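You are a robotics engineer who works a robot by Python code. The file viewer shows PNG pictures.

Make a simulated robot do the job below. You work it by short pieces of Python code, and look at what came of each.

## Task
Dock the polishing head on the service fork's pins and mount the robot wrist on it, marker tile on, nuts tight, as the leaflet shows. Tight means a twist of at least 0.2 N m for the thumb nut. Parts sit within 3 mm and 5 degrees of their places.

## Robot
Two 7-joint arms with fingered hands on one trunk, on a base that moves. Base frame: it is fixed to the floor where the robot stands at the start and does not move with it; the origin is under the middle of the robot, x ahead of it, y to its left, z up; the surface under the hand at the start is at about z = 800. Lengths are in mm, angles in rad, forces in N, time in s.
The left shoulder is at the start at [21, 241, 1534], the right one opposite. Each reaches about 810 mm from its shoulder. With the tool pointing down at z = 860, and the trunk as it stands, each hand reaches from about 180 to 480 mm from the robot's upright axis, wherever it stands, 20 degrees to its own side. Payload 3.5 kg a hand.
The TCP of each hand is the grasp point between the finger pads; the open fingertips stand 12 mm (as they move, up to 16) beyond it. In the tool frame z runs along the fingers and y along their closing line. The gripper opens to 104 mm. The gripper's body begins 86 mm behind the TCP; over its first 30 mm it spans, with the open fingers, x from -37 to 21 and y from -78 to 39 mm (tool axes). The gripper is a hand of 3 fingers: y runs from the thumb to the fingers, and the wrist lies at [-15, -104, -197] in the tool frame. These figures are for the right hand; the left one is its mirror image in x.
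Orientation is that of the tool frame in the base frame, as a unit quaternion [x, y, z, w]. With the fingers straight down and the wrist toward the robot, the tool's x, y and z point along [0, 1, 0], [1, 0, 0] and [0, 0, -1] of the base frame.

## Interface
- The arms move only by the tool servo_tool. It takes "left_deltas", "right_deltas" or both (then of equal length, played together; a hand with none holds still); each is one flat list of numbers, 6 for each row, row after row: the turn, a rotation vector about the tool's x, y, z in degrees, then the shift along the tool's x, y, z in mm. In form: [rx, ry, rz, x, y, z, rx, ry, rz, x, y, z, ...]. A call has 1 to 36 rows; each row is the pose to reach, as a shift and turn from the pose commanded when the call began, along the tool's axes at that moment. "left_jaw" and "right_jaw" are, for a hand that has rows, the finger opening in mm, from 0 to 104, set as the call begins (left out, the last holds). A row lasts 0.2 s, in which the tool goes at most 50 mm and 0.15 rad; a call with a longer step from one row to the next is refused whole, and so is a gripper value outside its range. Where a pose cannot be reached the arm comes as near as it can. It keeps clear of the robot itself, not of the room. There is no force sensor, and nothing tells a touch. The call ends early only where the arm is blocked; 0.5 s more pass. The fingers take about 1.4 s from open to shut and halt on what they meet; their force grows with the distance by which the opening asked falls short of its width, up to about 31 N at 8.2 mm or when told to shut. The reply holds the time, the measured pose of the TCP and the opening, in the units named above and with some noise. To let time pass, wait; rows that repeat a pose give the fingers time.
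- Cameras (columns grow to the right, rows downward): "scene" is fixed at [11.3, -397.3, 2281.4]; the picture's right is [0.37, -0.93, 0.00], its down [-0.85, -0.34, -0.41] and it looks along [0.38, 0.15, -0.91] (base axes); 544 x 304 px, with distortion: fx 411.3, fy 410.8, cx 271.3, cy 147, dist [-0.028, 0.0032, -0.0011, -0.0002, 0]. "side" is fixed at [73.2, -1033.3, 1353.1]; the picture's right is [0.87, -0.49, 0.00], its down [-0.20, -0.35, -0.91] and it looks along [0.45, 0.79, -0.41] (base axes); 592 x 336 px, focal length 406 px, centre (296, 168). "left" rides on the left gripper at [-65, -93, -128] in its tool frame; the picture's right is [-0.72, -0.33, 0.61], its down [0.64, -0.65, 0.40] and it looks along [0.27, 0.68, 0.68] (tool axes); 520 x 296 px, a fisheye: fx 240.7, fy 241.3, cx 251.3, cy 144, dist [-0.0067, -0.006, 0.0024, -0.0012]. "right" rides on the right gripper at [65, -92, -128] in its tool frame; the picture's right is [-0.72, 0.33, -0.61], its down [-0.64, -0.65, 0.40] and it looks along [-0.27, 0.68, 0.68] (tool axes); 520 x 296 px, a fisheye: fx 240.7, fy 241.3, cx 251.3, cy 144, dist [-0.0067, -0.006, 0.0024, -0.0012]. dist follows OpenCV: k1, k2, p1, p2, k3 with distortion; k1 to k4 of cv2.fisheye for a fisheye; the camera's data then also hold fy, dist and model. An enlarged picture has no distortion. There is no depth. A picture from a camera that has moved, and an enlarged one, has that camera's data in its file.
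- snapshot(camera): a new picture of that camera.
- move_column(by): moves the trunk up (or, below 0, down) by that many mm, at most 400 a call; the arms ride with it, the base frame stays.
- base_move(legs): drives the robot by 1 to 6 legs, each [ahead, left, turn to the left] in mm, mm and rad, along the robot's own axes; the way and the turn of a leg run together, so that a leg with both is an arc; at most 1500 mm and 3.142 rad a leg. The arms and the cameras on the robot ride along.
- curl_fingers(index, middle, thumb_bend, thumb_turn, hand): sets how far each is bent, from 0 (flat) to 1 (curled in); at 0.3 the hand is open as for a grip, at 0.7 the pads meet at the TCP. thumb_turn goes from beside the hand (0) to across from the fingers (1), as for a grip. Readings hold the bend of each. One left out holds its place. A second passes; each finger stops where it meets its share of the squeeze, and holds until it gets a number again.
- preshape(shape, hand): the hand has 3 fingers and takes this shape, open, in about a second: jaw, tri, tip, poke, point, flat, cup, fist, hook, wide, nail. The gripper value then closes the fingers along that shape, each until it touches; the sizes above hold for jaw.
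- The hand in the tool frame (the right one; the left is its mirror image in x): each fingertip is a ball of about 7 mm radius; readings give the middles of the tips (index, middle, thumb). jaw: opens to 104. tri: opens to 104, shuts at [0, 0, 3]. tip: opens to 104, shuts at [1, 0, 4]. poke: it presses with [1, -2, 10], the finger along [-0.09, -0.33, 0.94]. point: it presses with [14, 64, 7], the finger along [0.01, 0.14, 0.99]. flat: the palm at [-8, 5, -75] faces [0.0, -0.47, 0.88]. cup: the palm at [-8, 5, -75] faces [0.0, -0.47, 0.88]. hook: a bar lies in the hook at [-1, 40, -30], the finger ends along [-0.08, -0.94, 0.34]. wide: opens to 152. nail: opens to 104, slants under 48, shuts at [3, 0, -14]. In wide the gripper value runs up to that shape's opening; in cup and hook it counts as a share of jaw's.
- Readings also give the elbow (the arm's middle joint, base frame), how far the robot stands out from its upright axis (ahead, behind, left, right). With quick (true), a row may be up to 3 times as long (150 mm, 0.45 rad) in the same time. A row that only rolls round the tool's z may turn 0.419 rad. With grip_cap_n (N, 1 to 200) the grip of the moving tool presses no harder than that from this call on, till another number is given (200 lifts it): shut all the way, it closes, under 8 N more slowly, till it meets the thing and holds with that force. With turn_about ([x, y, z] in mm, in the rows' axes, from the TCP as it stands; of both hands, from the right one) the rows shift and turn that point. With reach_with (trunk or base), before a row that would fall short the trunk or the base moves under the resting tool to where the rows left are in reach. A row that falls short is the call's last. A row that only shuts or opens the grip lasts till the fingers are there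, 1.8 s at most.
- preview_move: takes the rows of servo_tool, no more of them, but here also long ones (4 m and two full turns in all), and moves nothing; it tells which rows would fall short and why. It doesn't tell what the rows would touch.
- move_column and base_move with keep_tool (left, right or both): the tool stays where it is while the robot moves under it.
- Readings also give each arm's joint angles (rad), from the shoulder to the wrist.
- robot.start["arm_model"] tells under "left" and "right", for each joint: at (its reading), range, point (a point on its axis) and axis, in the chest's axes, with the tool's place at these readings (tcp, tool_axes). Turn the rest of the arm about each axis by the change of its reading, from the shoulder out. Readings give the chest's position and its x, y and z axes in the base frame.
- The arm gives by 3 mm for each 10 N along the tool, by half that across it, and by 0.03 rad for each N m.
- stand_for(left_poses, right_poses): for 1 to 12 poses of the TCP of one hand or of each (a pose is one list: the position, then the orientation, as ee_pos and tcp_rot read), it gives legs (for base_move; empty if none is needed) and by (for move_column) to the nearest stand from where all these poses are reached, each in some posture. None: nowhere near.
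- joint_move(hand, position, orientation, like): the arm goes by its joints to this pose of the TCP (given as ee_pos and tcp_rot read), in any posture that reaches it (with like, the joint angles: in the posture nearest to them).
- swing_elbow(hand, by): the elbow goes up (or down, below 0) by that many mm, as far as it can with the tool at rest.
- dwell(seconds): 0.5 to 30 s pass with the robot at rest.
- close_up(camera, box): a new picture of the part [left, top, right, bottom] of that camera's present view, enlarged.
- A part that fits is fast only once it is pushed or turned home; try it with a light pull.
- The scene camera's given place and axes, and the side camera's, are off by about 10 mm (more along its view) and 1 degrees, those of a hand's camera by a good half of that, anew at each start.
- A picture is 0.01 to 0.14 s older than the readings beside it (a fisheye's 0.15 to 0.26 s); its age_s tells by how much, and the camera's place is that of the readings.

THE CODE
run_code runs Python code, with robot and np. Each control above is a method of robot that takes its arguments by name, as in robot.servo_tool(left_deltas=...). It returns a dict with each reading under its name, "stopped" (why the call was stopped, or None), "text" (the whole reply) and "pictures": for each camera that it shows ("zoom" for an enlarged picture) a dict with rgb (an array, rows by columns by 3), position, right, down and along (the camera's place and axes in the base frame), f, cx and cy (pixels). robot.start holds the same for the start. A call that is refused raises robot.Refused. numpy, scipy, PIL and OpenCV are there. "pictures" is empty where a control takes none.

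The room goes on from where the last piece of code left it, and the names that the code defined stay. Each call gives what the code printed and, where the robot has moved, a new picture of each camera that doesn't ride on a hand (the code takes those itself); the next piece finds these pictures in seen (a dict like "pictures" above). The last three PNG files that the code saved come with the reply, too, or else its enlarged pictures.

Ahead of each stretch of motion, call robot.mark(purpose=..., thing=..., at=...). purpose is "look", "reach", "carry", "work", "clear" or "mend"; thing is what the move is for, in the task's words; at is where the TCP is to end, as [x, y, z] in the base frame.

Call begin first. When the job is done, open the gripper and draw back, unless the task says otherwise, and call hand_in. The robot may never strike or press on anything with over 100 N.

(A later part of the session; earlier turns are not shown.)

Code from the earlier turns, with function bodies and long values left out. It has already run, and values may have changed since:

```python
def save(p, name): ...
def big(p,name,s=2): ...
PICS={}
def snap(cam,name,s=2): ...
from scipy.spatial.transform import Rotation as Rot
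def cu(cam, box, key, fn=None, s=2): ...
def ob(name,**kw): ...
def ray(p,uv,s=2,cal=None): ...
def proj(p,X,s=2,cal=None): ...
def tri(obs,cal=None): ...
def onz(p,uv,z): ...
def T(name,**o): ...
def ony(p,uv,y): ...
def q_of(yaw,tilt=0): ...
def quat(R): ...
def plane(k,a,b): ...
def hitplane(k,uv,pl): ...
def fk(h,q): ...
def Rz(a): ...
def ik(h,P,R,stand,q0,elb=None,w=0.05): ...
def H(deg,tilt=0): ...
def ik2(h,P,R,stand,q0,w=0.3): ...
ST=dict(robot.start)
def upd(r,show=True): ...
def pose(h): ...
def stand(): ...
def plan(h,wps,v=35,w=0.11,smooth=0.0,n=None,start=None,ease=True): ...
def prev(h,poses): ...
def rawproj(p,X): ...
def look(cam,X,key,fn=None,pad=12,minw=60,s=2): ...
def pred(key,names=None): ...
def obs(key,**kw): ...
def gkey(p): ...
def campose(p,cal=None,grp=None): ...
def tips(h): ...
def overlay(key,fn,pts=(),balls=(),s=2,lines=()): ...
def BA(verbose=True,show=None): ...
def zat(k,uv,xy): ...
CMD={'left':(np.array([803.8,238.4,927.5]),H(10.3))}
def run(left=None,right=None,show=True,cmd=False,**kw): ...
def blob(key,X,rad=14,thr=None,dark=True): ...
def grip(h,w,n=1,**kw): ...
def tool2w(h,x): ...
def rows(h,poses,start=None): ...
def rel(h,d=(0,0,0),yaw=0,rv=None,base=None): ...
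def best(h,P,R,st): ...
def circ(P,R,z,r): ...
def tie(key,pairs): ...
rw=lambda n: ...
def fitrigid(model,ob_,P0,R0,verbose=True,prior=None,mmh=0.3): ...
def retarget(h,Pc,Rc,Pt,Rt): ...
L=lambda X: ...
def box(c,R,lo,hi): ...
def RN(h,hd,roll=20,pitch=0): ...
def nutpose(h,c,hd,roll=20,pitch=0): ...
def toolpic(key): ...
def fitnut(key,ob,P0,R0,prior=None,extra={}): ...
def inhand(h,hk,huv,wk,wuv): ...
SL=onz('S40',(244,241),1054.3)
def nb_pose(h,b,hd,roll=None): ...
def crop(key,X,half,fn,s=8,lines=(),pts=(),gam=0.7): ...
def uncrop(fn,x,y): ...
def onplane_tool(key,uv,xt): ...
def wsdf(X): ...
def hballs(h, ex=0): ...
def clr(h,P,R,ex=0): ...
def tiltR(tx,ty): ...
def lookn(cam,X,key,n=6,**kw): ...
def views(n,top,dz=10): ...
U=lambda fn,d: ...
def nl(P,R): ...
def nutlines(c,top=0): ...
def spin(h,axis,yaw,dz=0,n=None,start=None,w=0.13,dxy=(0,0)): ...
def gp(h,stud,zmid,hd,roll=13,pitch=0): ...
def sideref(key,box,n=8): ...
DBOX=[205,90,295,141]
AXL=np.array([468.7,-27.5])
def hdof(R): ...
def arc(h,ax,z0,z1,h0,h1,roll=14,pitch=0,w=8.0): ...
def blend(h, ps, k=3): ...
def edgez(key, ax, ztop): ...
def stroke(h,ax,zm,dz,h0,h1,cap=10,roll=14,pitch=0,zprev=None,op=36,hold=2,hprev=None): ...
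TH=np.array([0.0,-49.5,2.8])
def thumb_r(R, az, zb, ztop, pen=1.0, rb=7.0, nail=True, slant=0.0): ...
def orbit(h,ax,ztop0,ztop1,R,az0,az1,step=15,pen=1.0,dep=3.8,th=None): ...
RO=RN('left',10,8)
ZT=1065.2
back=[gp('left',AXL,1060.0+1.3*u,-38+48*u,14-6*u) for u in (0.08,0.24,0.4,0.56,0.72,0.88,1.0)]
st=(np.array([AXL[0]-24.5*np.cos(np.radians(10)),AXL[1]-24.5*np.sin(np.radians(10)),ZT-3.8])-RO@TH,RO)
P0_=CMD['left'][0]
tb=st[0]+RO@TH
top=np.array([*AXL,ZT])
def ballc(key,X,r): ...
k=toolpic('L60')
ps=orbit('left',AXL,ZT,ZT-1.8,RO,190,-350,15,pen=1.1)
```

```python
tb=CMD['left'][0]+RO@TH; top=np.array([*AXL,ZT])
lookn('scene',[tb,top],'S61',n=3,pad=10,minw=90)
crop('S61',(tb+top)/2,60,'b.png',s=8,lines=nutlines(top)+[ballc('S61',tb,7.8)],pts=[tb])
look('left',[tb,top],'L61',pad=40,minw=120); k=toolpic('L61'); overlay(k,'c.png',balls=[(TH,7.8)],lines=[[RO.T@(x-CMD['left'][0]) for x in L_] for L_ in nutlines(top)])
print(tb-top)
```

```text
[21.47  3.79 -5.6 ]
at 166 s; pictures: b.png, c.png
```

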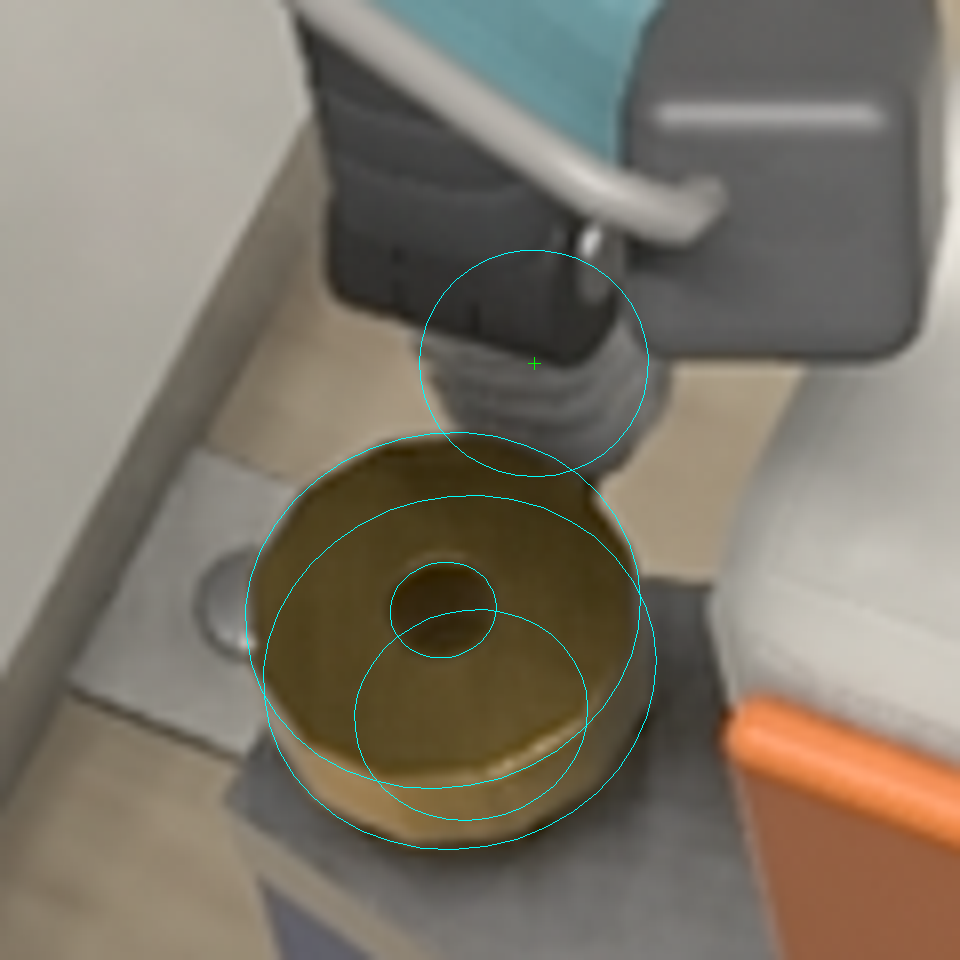

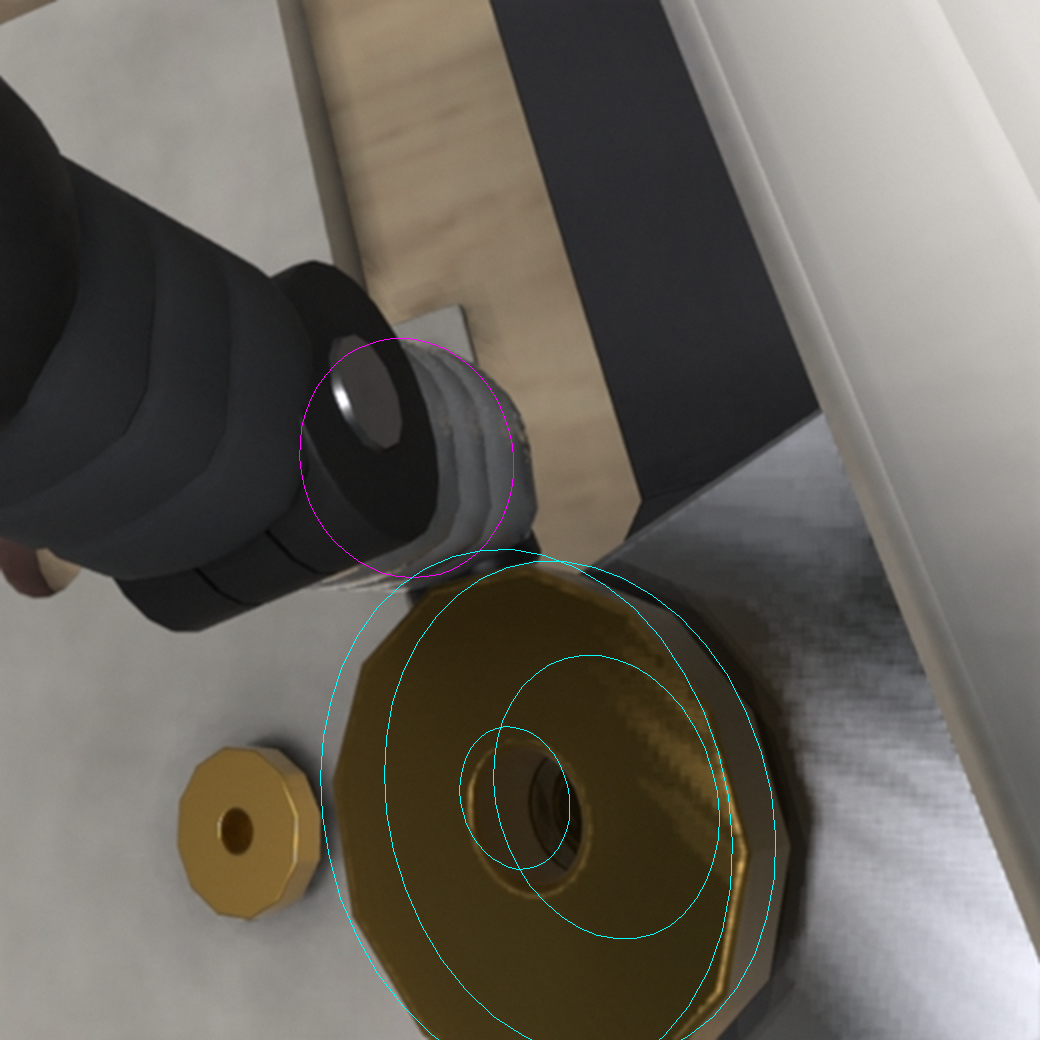

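```python
CMD['left']=(CMD['left'][0]+[-0.1,-0.7,0],RO)
ps=orbit('left',AXL,ZT-0.6,ZT-1.2,RO,10,-350,15,pen=3.1)
az=np.radians(-5); ps[0]=(ps[0][0]+1.0*np.array([np.cos(az),np.sin(az),0]),RO)
robot.mark(purpose='work',thing='thumb nut',at=[float(x) for x in ps[-1][0]])
run(left=ps,cmd=True)
print(ps[-1][0],ST['left_fingertips'])
sideref('Dr4',DBOX); print(edgez('Dr4',AXL,1064.5))
crop('Dr4',SL+[-8,0,0],45,'a.png',s=10,gam=.6,lines=nutlines(np.array([SL[0]-.3,SL[1]+.2,1065.8])))
big(PICS['Dr4'],'b.png',2)
tb=CMD['left'][0]+RO@TH
look('left',[tb,top],'L62',pad=40,minw=120); k=toolpic('L62'); overlay(k,'c.png',balls=[(TH,7.8)],lines=[[RO.T@(x-CMD['left'][0]) for x in L_] for L_ in nutlines(top)])
```

```text
t 171.3 stopped None
left [ 538.4  -13.7 1061.7] hd 9.57 z [  1.7 -14.  -99. ] w 84.9 q [ 0.02  0.71 -0.22  2.01  0.25 -1.31  1.04] elb [ 227.  198. 1222.]
right [ 204.8 -606.9 1113.8] hd -20.11 z [   0.    0. -100.] w 103.9 q [ 0.02  1.55 -0.66  2.44  0.34 -0.92  1.34] elb [-118. -714. 1428.]
[ 536.88  -15.08 1062.97] [[-5.8, 49.3, 3.8], [11.2, 49.0, 4.9], [-1.5, -49.9, 3.2]]
[1048.8, 1065.1]
at 171 s; pictures: scene, side, a.png, b.png, c.png
```

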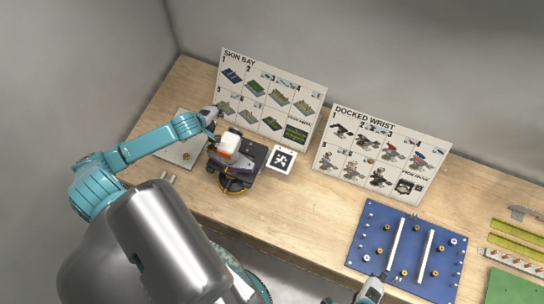

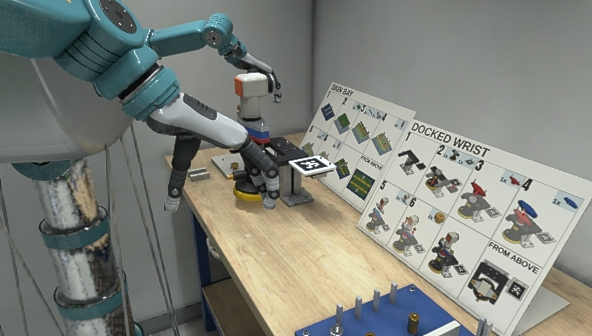

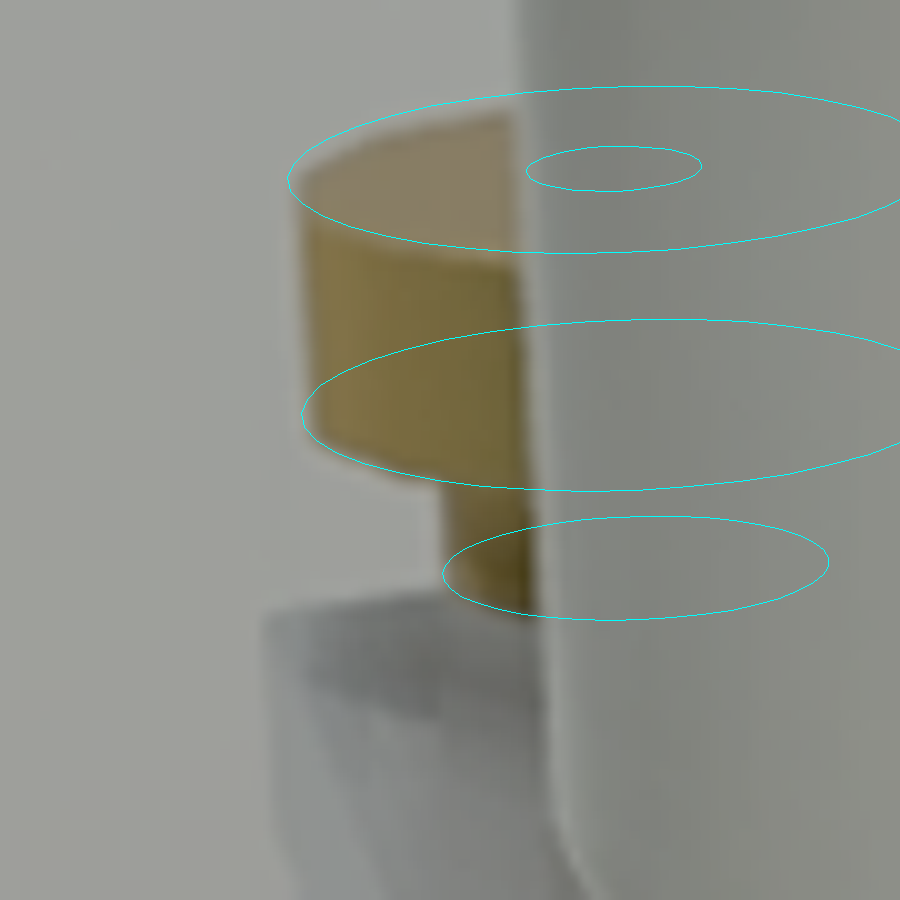

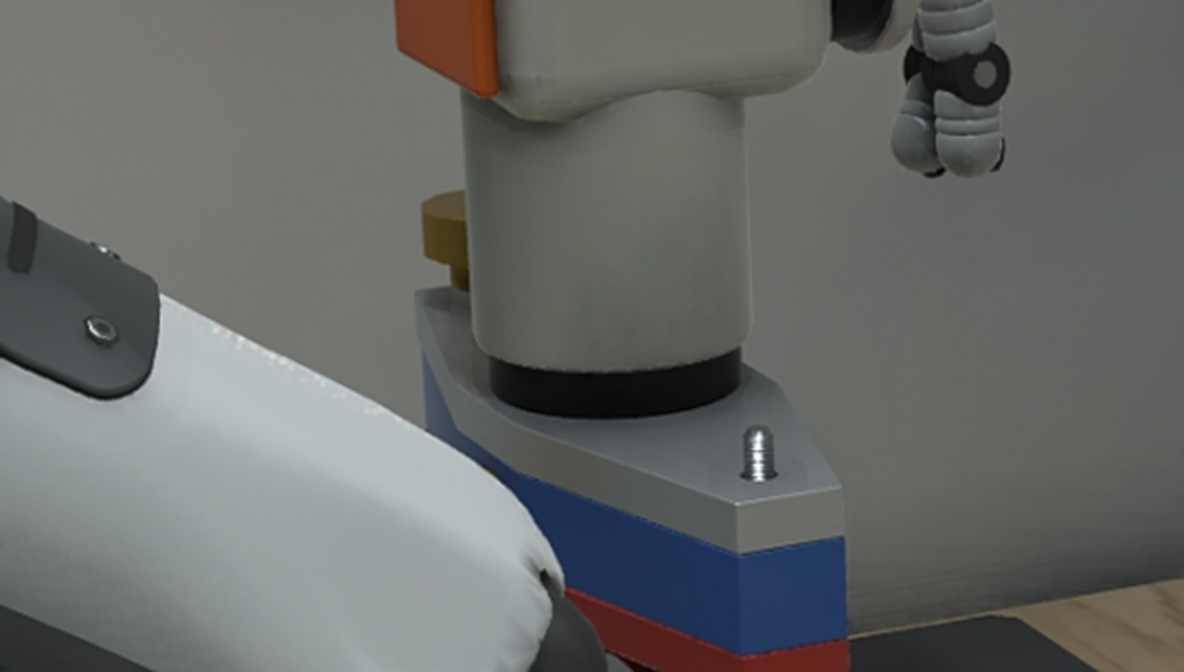

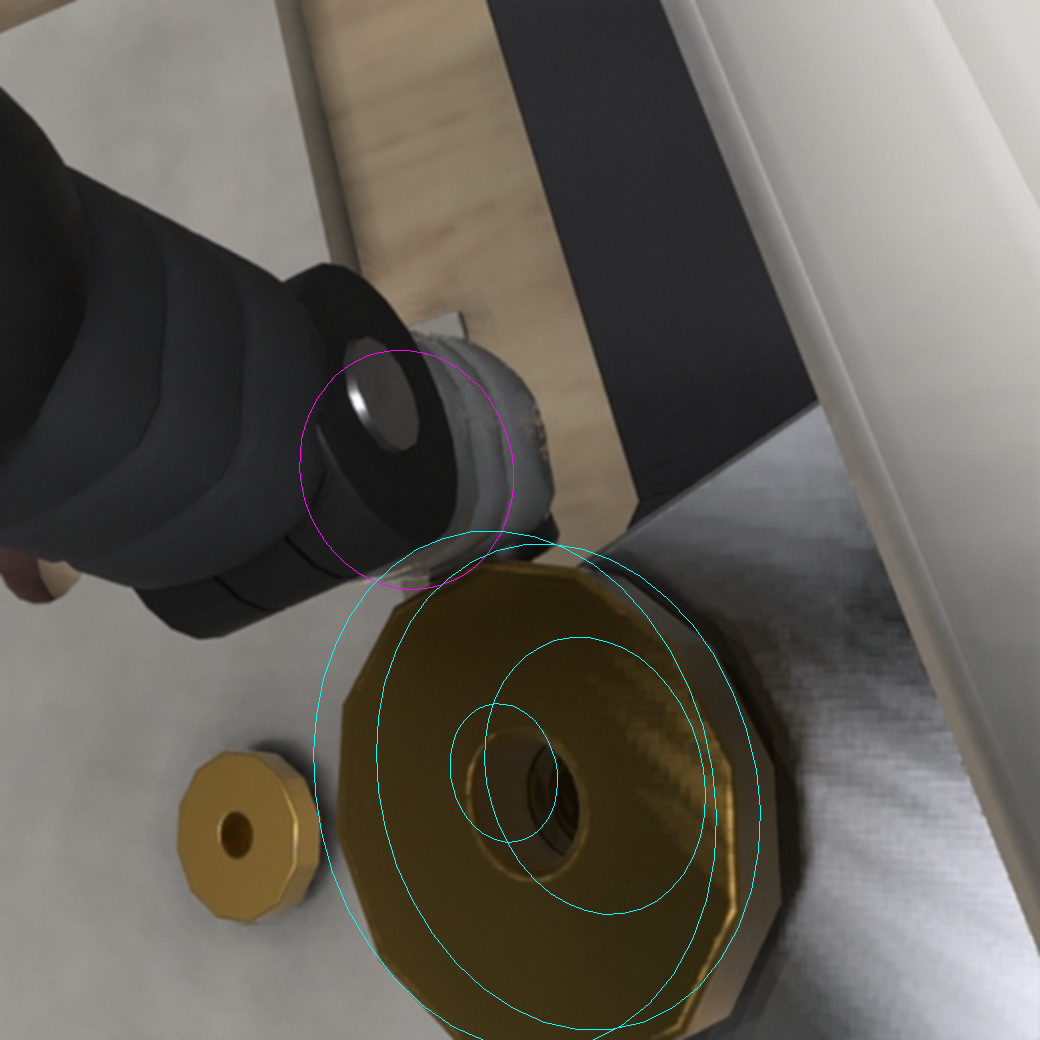

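```python
def thumb_r(R,az,zb,ztop,pen=1.0,rb=7.0,nail=True,slant=0.0,_f=thumb_r):
    return _f(R,az,zb,ztop,1.0,rb,nail,slant)-(pen-1.0)
ps=orbit('left',AXL,1064.9,1062.9,RO,10,-710,20,pen=5.6,dep=4.0)
az=np.radians(-10); ps[0]=(ps[0][0]+1.2*np.array([np.cos(az),np.sin(az),0]),RO)
print([round(np.linalg.norm((p_[0]+RO@TH)[:2]-AXL),1) for p_ in ps[:18]])
robot.mark(purpose='work',thing='thumb nut',at=[float(x) for x in ps[-1][0]])
run(left=ps,cmd=True)
print(ps[-1][0],ST['left_fingertips'])
sideref('Dr5',DBOX); print(edgez('Dr5',AXL,1063.0))
crop('Dr5',SL+[-8,0,0],45,'a.png',s=10,gam=.6,lines=nutlines(np.array([SL[0]-.3,SL[1]+.2,1065.8])))
big(PICS['Dr5'],'b.png',2)
tb=CMD['left'][0]+RO@TH
look('left',[tb,top],'L63',pad=40,minw=120); k=toolpic('L63'); overlay(k,'c.png',balls=[(TH,7.8)],lines=[[RO.T@(x-CMD['left'][0]) for x in L_] for L_ in nutlines(top)])
```

```text
[np.float64(19.1), np.float64(17.1), np.float64(15.5), np.float64(15.6), np.float64(15.6), np.float64(15.5), np.float64(15.3), np.float64(15.1), np.float64(14.9), np.float64(14.7), np.float64(14.7), np.float64(14.7), np.float64(14.7), np.float64(14.7), np.float64(15.1), np.float64(17.4), np.float64(18.0), np.float64(17.3)]
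t 179.0 stopped None
left [ 537.4  -13.7 1061.7] hd 9.57 z [  1.7 -14.  -99. ] w 83.4 q [ 0.02  0.72 -0.23  2.02  0.25 -1.31  1.05] elb [ 223.  199. 1225.]
right [ 204.9 -606.8 1113.8] hd -20.11 z [   0.    0. -100.] w 103.9 q [ 0.02  1.55 -0.66  2.44  0.34 -0.92  1.34] elb [-118. -714. 1428.]
[ 534.42  -15.52 1061.67] [[-5.8, 49.3, 3.8], [11.2, 49.0, 4.9], [-2.1, -48.7, 2.8]]
[1047.65, 1064.41]
at 179 s; pictures: scene, side, a.png, b.png, c.png
```

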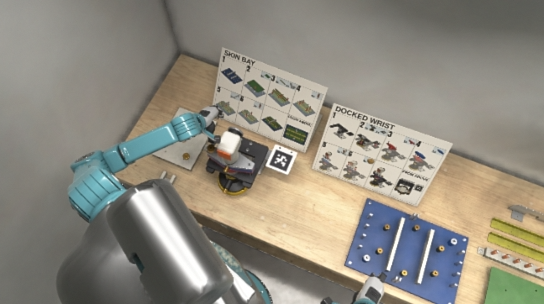

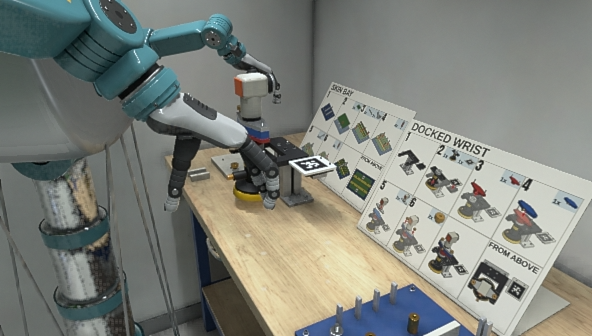

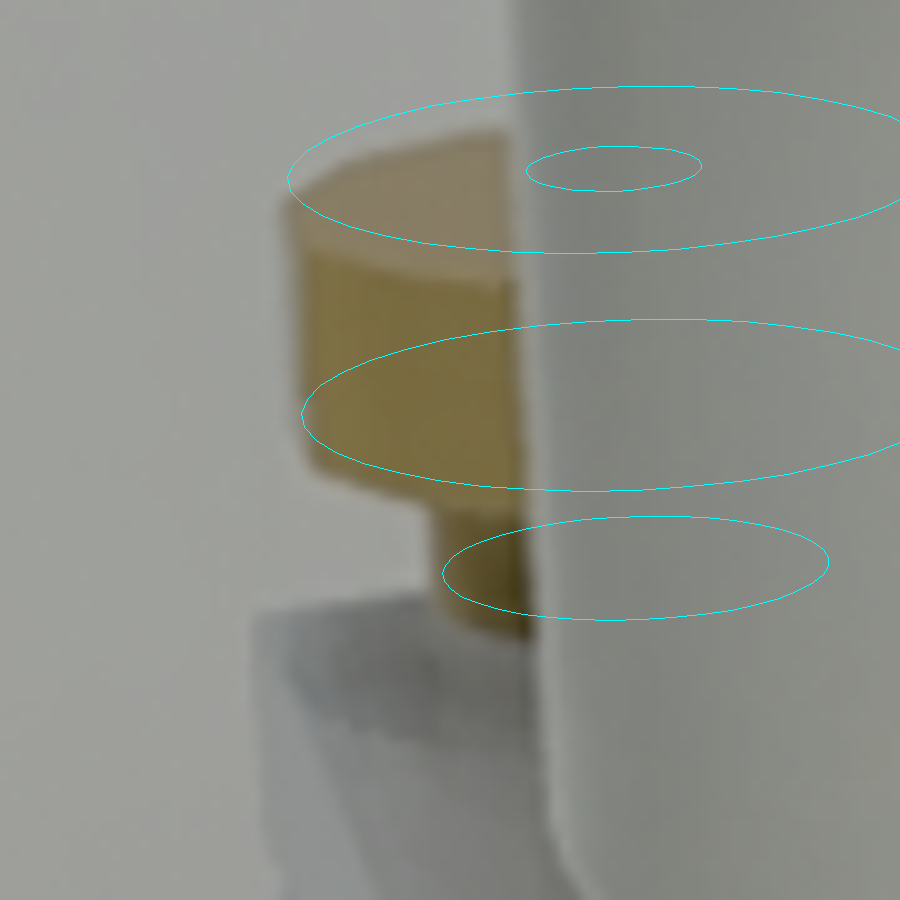

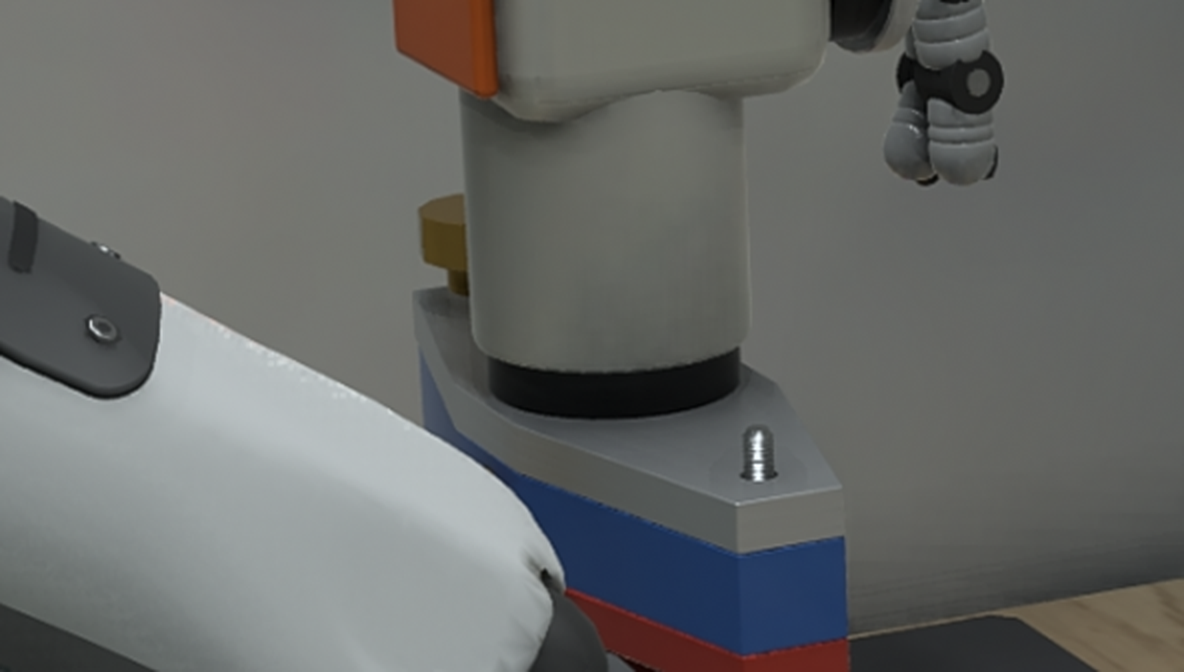

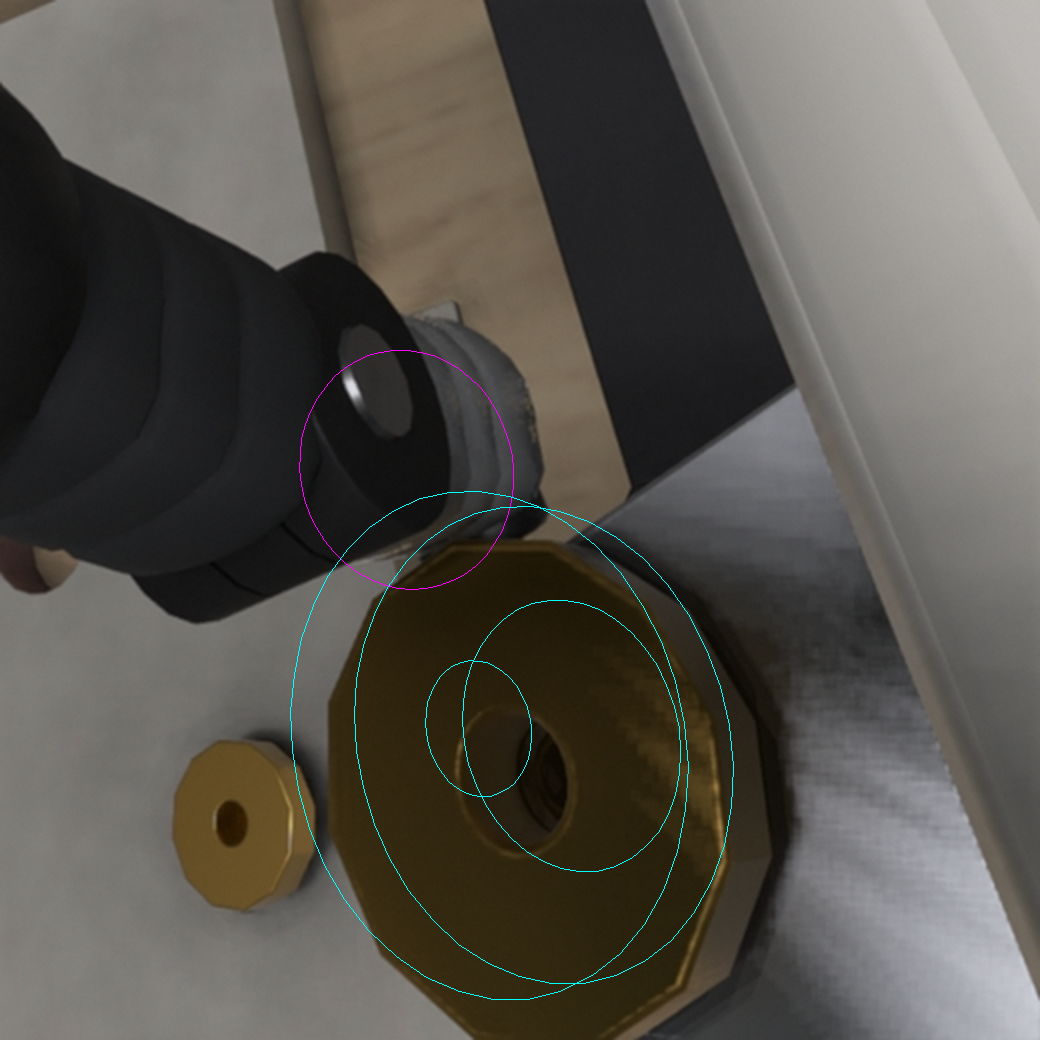

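```python
def orbit2(ax,z0,z1,R,az0,az1,step,pen,dep=4.0,ease=1.5,th=None,hd=10):
    th=TH if th is None else th
    n=int(round(abs(az1-az0)/step)); out=[]
    for i in range(1,n+1):
        u=i/n; a=az0+(az1-az0)*u; az=np.radians(a); zt=z0+(z1-z0)*u
        da=(a-hd+180)%360-180
        d=thumb_r(R,az,zt-dep,zt,pen)+ease*np.exp(-(da/30.)**2)
        out.append((np.array([ax[0]+d*np.cos(az),ax[1]+d*np.sin(az),zt-dep])-R@th,R))
    return out
ps=orbit2(AXL,1064.1,1062.7,RO,10,-1070,30,5.5)
robot.mark(purpose='work',thing='thumb nut',at=[float(x) for x in ps[-1][0]])
run(left=ps,cmd=True)
sideref('Dr6',DBOX); print(edgez('Dr6',AXL,1063.0))
crop('Dr6',SL+[-8,0,0],45,'a.png',s=10,gam=.6,lines=nutlines(np.array([SL[0]-.3,SL[1]+.2,1065.8])))
```

```text
t 186.7 stopped None
left [ 539.3  -14.1 1059.7] hd 9.57 z [  1.7 -13.7 -99. ] w 83.2 q [ 0.03  0.73 -0.24  2.01  0.25 -1.3   1.06] elb [ 223.  198. 1228.]
right [ 204.7 -606.9 1113.8] hd -20.11 z [   0.    0. -100.] w 103.9 q [ 0.02  1.55 -0.66  2.44  0.34 -0.92  1.34] elb [-118. -714. 1428.]
[1046.91, 1063.74]
at 187 s; pictures: scene, side, a.png
```

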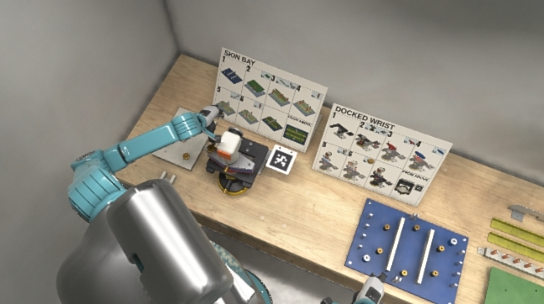

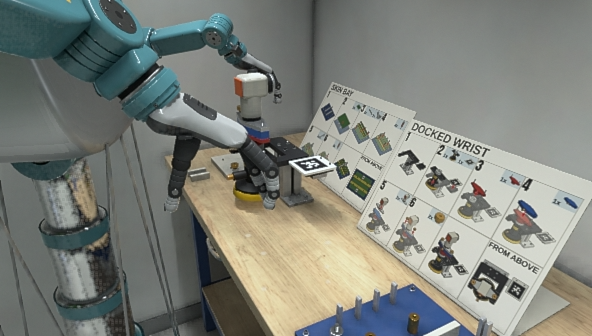

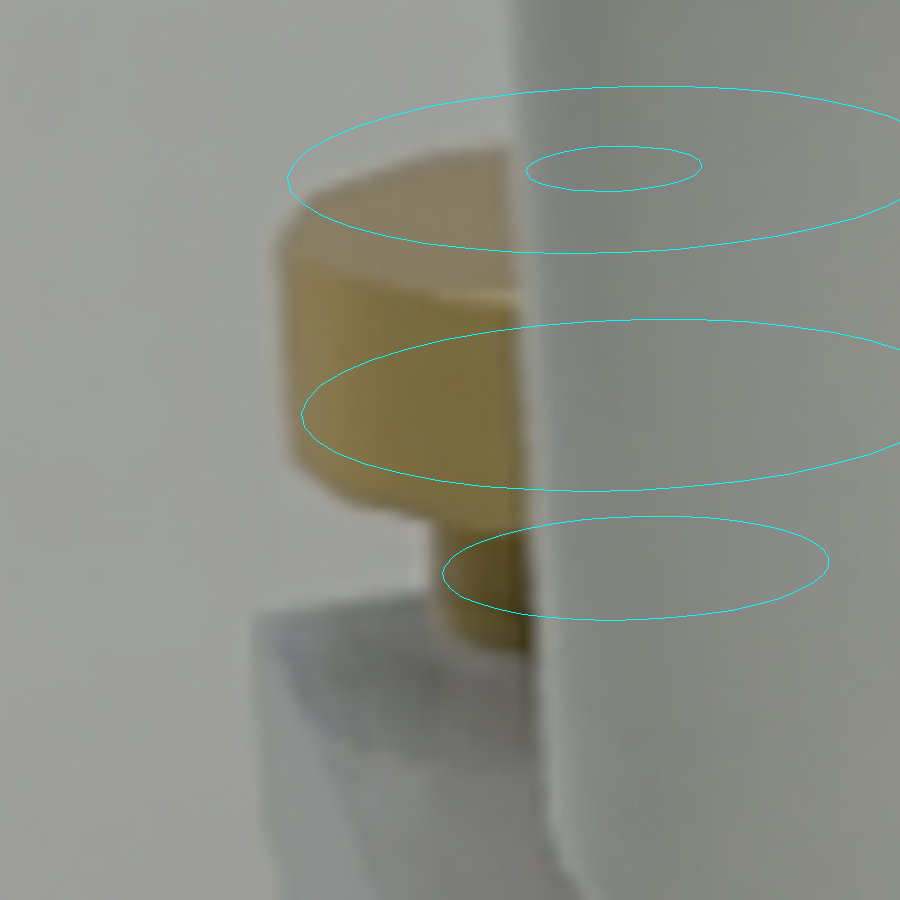

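```python
ps=orbit2(AXL,1063.5,1062.4,RO,10,-530,15,6.8,ease=0.8)
robot.mark(purpose='work',thing='thumb nut',at=[float(x) for x in ps[-1][0]])
run(left=ps,cmd=True); print(ps[-1][0],ST['left_fingertips'])
sideref('Dr7',DBOX); print(edgez('Dr7',AXL,1062.5))
crop('Dr7',SL+[-8,0,0],45,'a.png',s=10,gam=.6,lines=nutlines(np.array([SL[0]-.3,SL[1]+.2,1065.8])))
big(PICS['Dr7'],'b.png',2)
```

```text
t 194.3 stopped None
left [ 503.3  -21.7 1060.6] hd 9.81 z [  1.6 -14.2 -99. ] w 84.8 q [-0.07  0.72 -0.24  2.12  0.19 -1.34  1.11] elb [ 204.  207. 1222.]
right [ 202.9 -606.  1113.5] hd -19.95 z [  -0.3    0.  -100. ] w 103.9 q [ 0.02  1.55 -0.67  2.44  0.34 -0.92  1.34] elb [-118. -714. 1428.]
[ 503.89  -20.9  1061.17] [[-5.8, 49.3, 3.8], [11.2, 49.0, 4.9], [1.6, -53.7, 2.5]]
[1045.75, 1062.44]
at 194 s; pictures: scene, side, a.png, b.png
```

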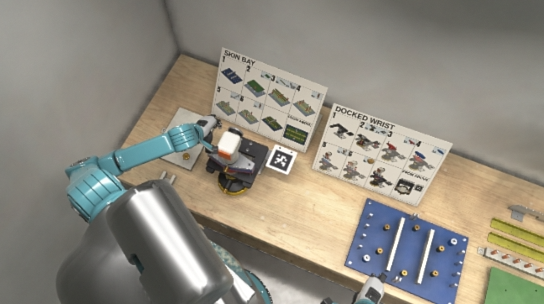

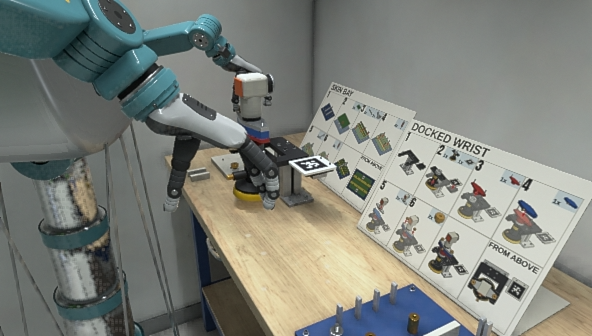

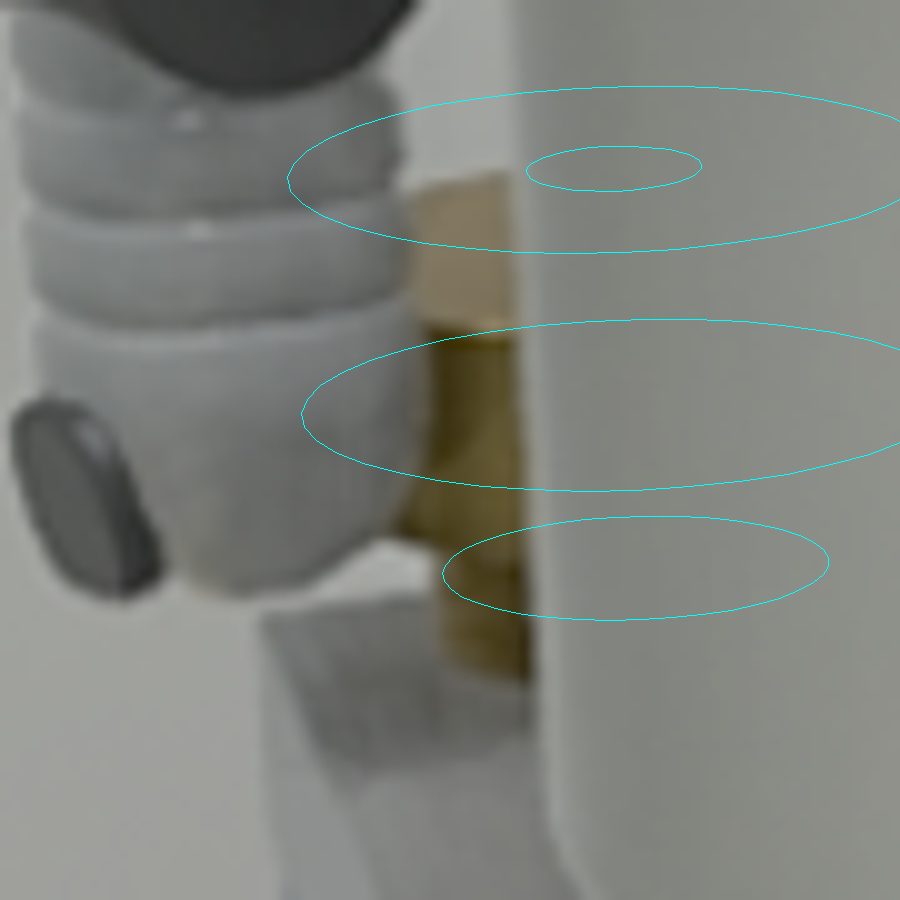

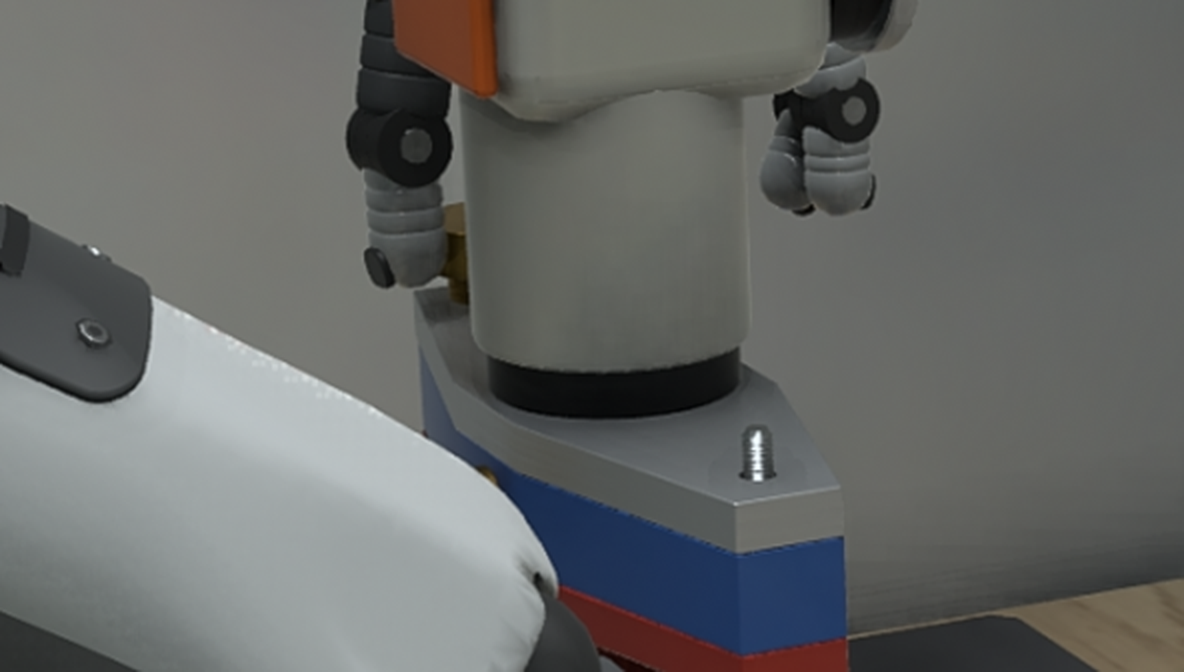

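```python
ps=orbit2(AXL,1062.3,1061.1,RO,190,-350,15,6.8,ease=0.8)
robot.mark(purpose='work',thing='thumb nut',at=[float(x) for x in ps[-1][0]])
run(left=ps,cmd=True); print(ps[-1][0],ST['left_fingertips'])
sideref('Dr8',DBOX); print(edgez('Dr8',AXL,1061.2))
crop('Dr8',SL+[-8,0,0],45,'a.png',s=10,gam=.6,lines=[circ(np.array([*AXL,1044.0]),np.eye(3),0,8)])
big(PICS['Dr8'],'b.png',2)
```

```text
t 202.0 stopped None
left [ 536.3   -9.2 1059.5] hd 8.84 z [  1.6 -13.2 -99.1] w 83.4 q [ 0.01  0.74 -0.24  2.01  0.26 -1.29  1.05] elb [ 224.  203. 1229.]
right [ 203.3 -603.5 1114.6] hd -19.95 z [  -0.2   -0.1 -100. ] w 103.9 q [ 0.02  1.55 -0.66  2.44  0.34 -0.92  1.34] elb [-118. -714. 1428.]
[ 534.02  -15.59 1059.87] [[-5.8, 49.3, 3.8], [11.2, 49.0, 4.9], [5.8, -50.7, 2.2]]
[1045.2, 1061.64]
at 202 s; pictures: scene, side, a.png, b.png
```

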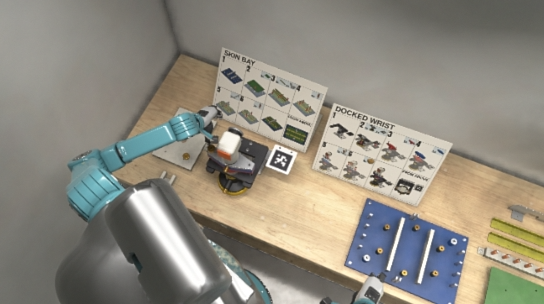

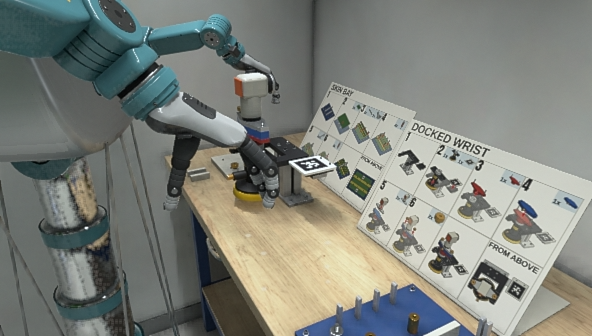

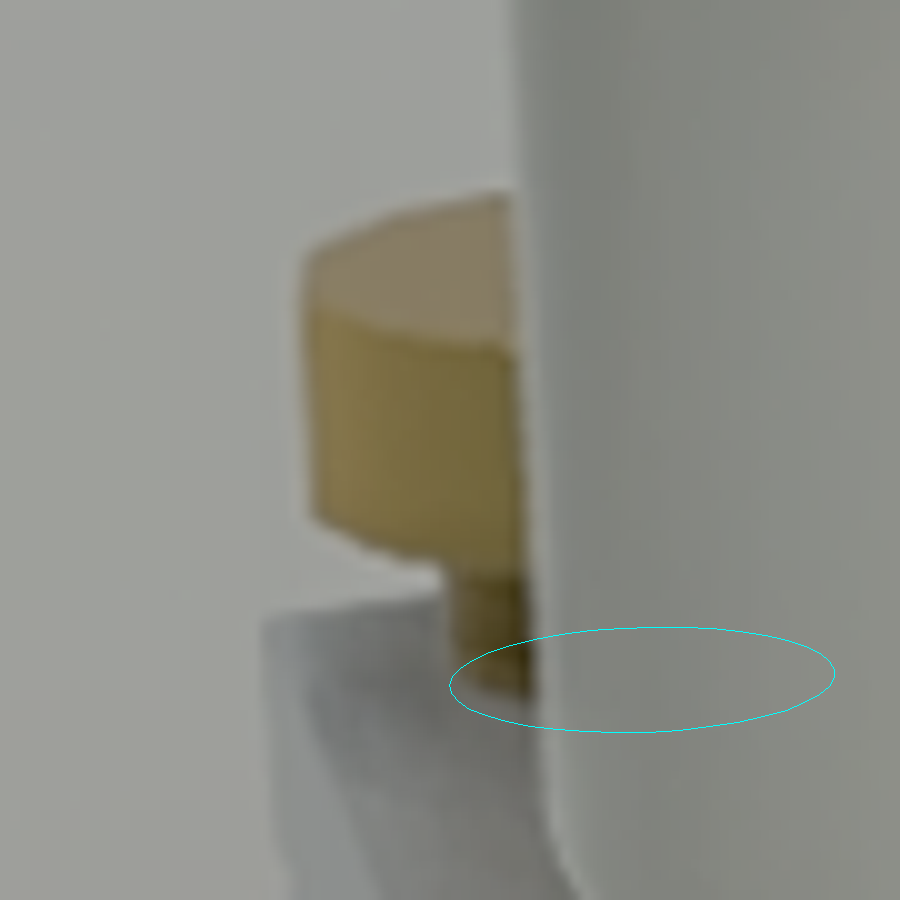

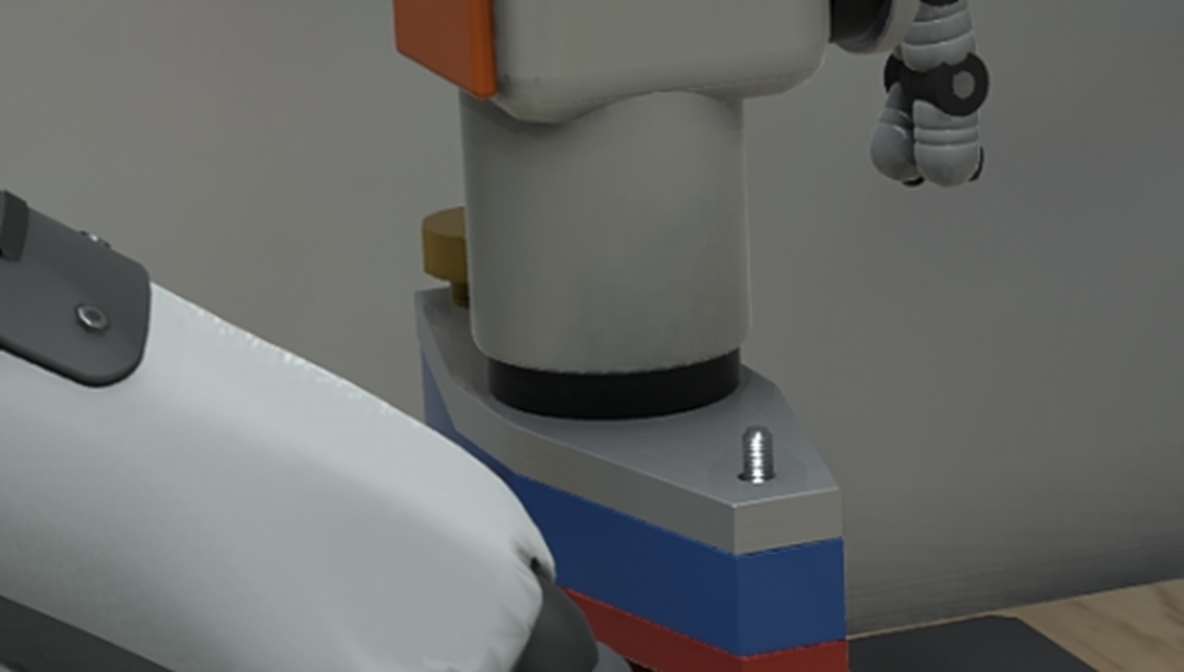

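```python
ZM=1057.3
P0_,R0_=CMD['left']
g=gp('left',AXL,ZM,40,14)
up=np.array([0,0,15.])
ps=[(P0_+[3,4,0],R0_),(P0_+[4,5,6],R0_)]
ps+=plan('left',[(P0_+[0,4,16],R0_),(g[0]+up,g[1]),g],v=16,w=0.11,smooth=0.35,start=ps[-1])
print(len(ps),[float(clr('left',*p_,8)[0]) for p_ in ps],[round(p_[0][2]) for p_ in ps],[round(p_[0][0]) for p_ in ps])
robot.mark(purpose='reach',thing='thumb nut',at=[float(x) for x in g[0]])
run(left=ps,cmd=True,left_jaw=40)
print(g[0],ST['left_fingertips'],stand())
top=np.array([*AXL,1061.6])
tp=[g[0]+g[1]@np.array(t) for t in ST['left_fingertips']]
look('side',[top-[0,0,8]],'D64',pad=10,minw=90); look('scene',[top],'S64',pad=10,minw=90)
overlay('D64','a.png',balls=[(t,7.6) for t in tp],lines=nutlines(top)); overlay('S64','b.png',balls=[(t,7.6) for t in tp],lines=nutlines(top))
```

```text
11 [17.7, 23.7, 27.8, 33.1, 32.8, 25.1, 19.5, 13.3, 7.8, 9.0, 10.0] [1060, 1066, 1070, 1075, 1076, 1076, 1076, 1076, 1073, 1066, 1061] [537, 538, 536, 530, 519, 506, 494, 482, 472, 470, 470]
t 204.8 stopped None
left [ 470.9  -26.4 1060.9] hd 40.02 z [ 14.9 -18.8 -97.1] w 40.1 q [-0.11  0.5  -0.29  2.21 -0.19 -1.66  1.53] elb [ 175.  158. 1184.]
right [ 204.  -606.2 1113.4] hd -20.11 z [   0.2    0.1 -100. ] w 103.9 q [ 0.02  1.55 -0.66  2.44  0.34 -0.92  1.34] elb [-118. -714. 1428.]
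[ 469.79  -28.8  1060.82] [[-5.5, 26.8, 4.6], [11.1, 27.4, 4.3], [-0.4, -27.6, 2.8]] (29.3, -191.9, np.float64(-0.3501209339857669), -79.29999999999995)
at 205 s; pictures: scene, side, a.png, b.png
```

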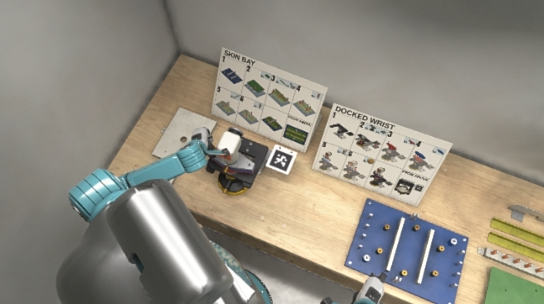

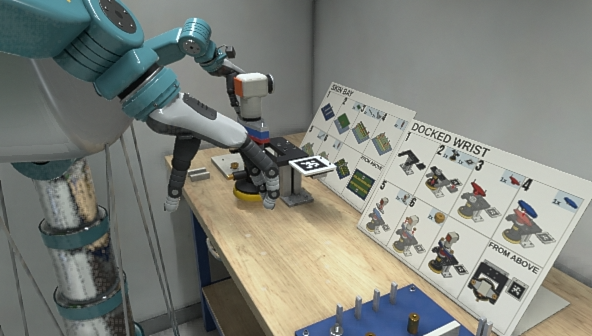

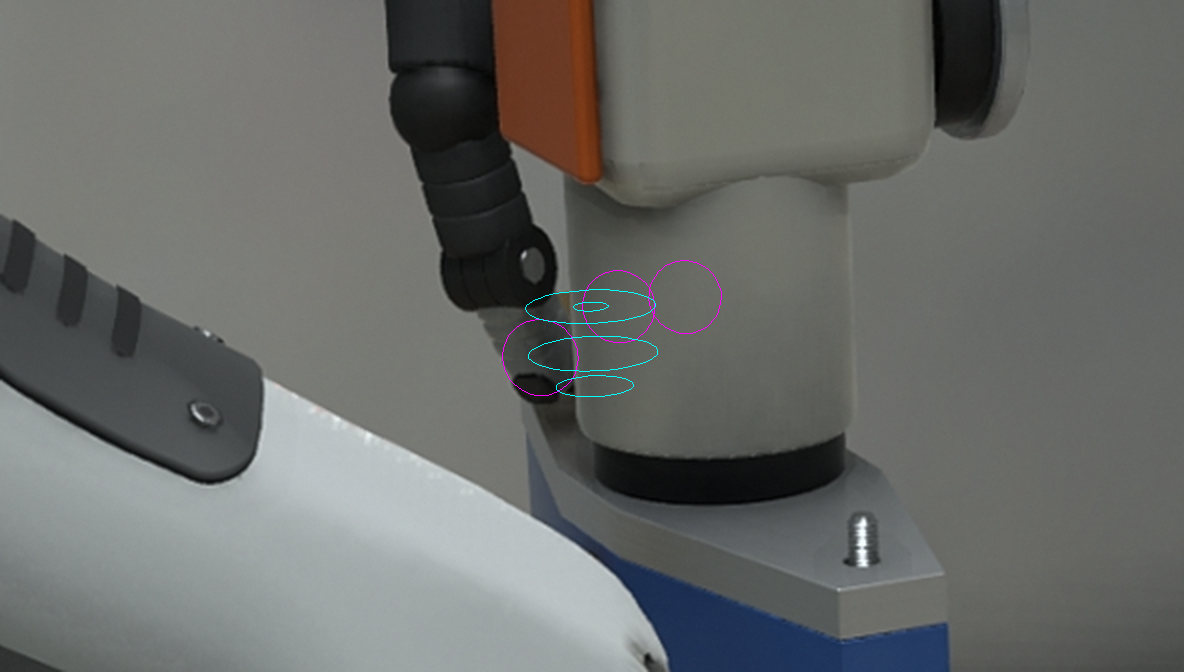

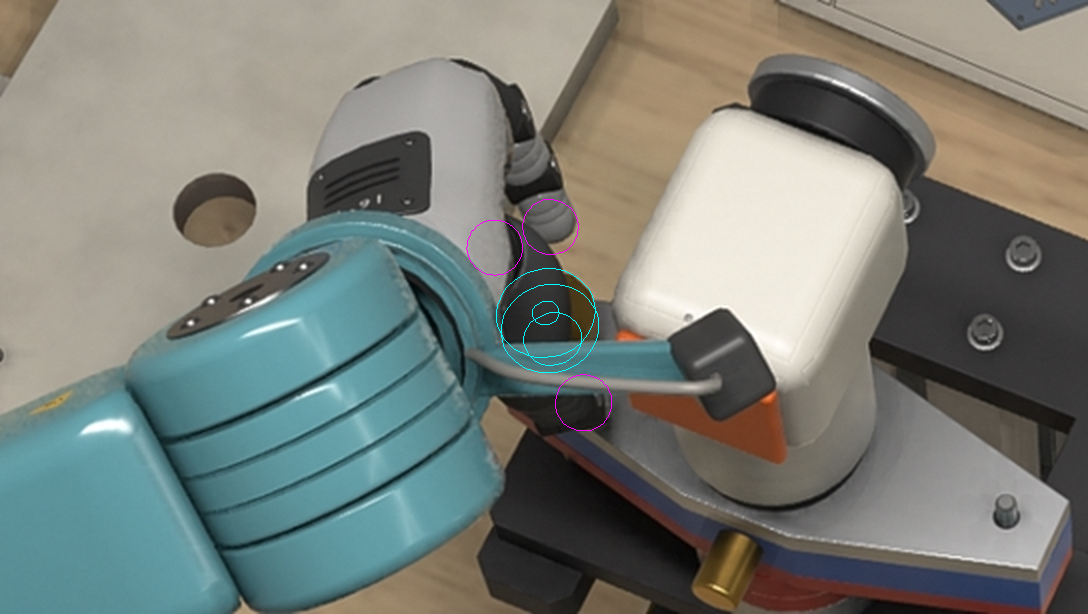

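```python
CMD['left']=(g[0]+[1.1,2.0,0],g[1])
fw=arc('left',AXL,ZM,ZM-0.1,40,0,14,w=6)
robot.mark(purpose='work',thing='thumb nut',at=[float(x) for x in fw[-1][0]])
run(left=[g]*4+fw,cmd=True,left_jaw=0,grip_cap_n=24)
def twist(h):
    P,R=pose(h); Pc,Rc=CMD[h]; rv=Rot.from_matrix(R@Rc.T).as_rotvec()
    print('pos err',(P-Pc).round(1),'rot err deg',np.degrees(rv).round(2),'-> about z %.2f N m'%(rv[2]/0.03),ST[h+'_fingertips'],ST[h+'_bend'])
twist('left')
def views2(n,top,h='left'):
    lookn('side',[top-[0,0,8]],f'D{n}',n=3,pad=10,minw=90)
    lookn('scene',[top-[0,0,5]],f'S{n}',n=3,pad=10,minw=90)
    look(h,[top-[0,0,5]],f'L{n}',pad=50,minw=120)
    crop(f'D{n}',top-[0,0,8],70,'a.png',s=6)
    crop(f'S{n}',top-[0,0,5],55,'b.png',s=8,gam=.6)
    crop(f'L{n}',top,170,'c.png',s=3,gam=.6)
views2(65,top)
```

```text
t 207.5 stopped None
left [ 470.2  -30.7 1060.5] hd 0.16 z [  0.  -24.4 -97. ] w 17.0 q [-0.23  0.88 -0.22  2.21  0.3  -1.08  1.15] elb [ 188.  252. 1254.]
right [ 204.2 -606.6 1113.2] hd -20.11 z [   0.    0. -100.] w 103.9 q [ 0.02  1.55 -0.66  2.44  0.34 -0.92  1.34] elb [-118. -714. 1428.]
pos err [ 1.5 -1.5 -0.2] rot err deg [-0.13  0.02  0.16] -> about z 0.09 N m [[-5.4, 13.8, 2.8], [11.3, 15.6, 3.7], [-4.4, -15.9, 1.9]] [0.67, 0.63, 0.63, 1.0]
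at 208 s; pictures: scene, side, a.png, b.png, c.png
```

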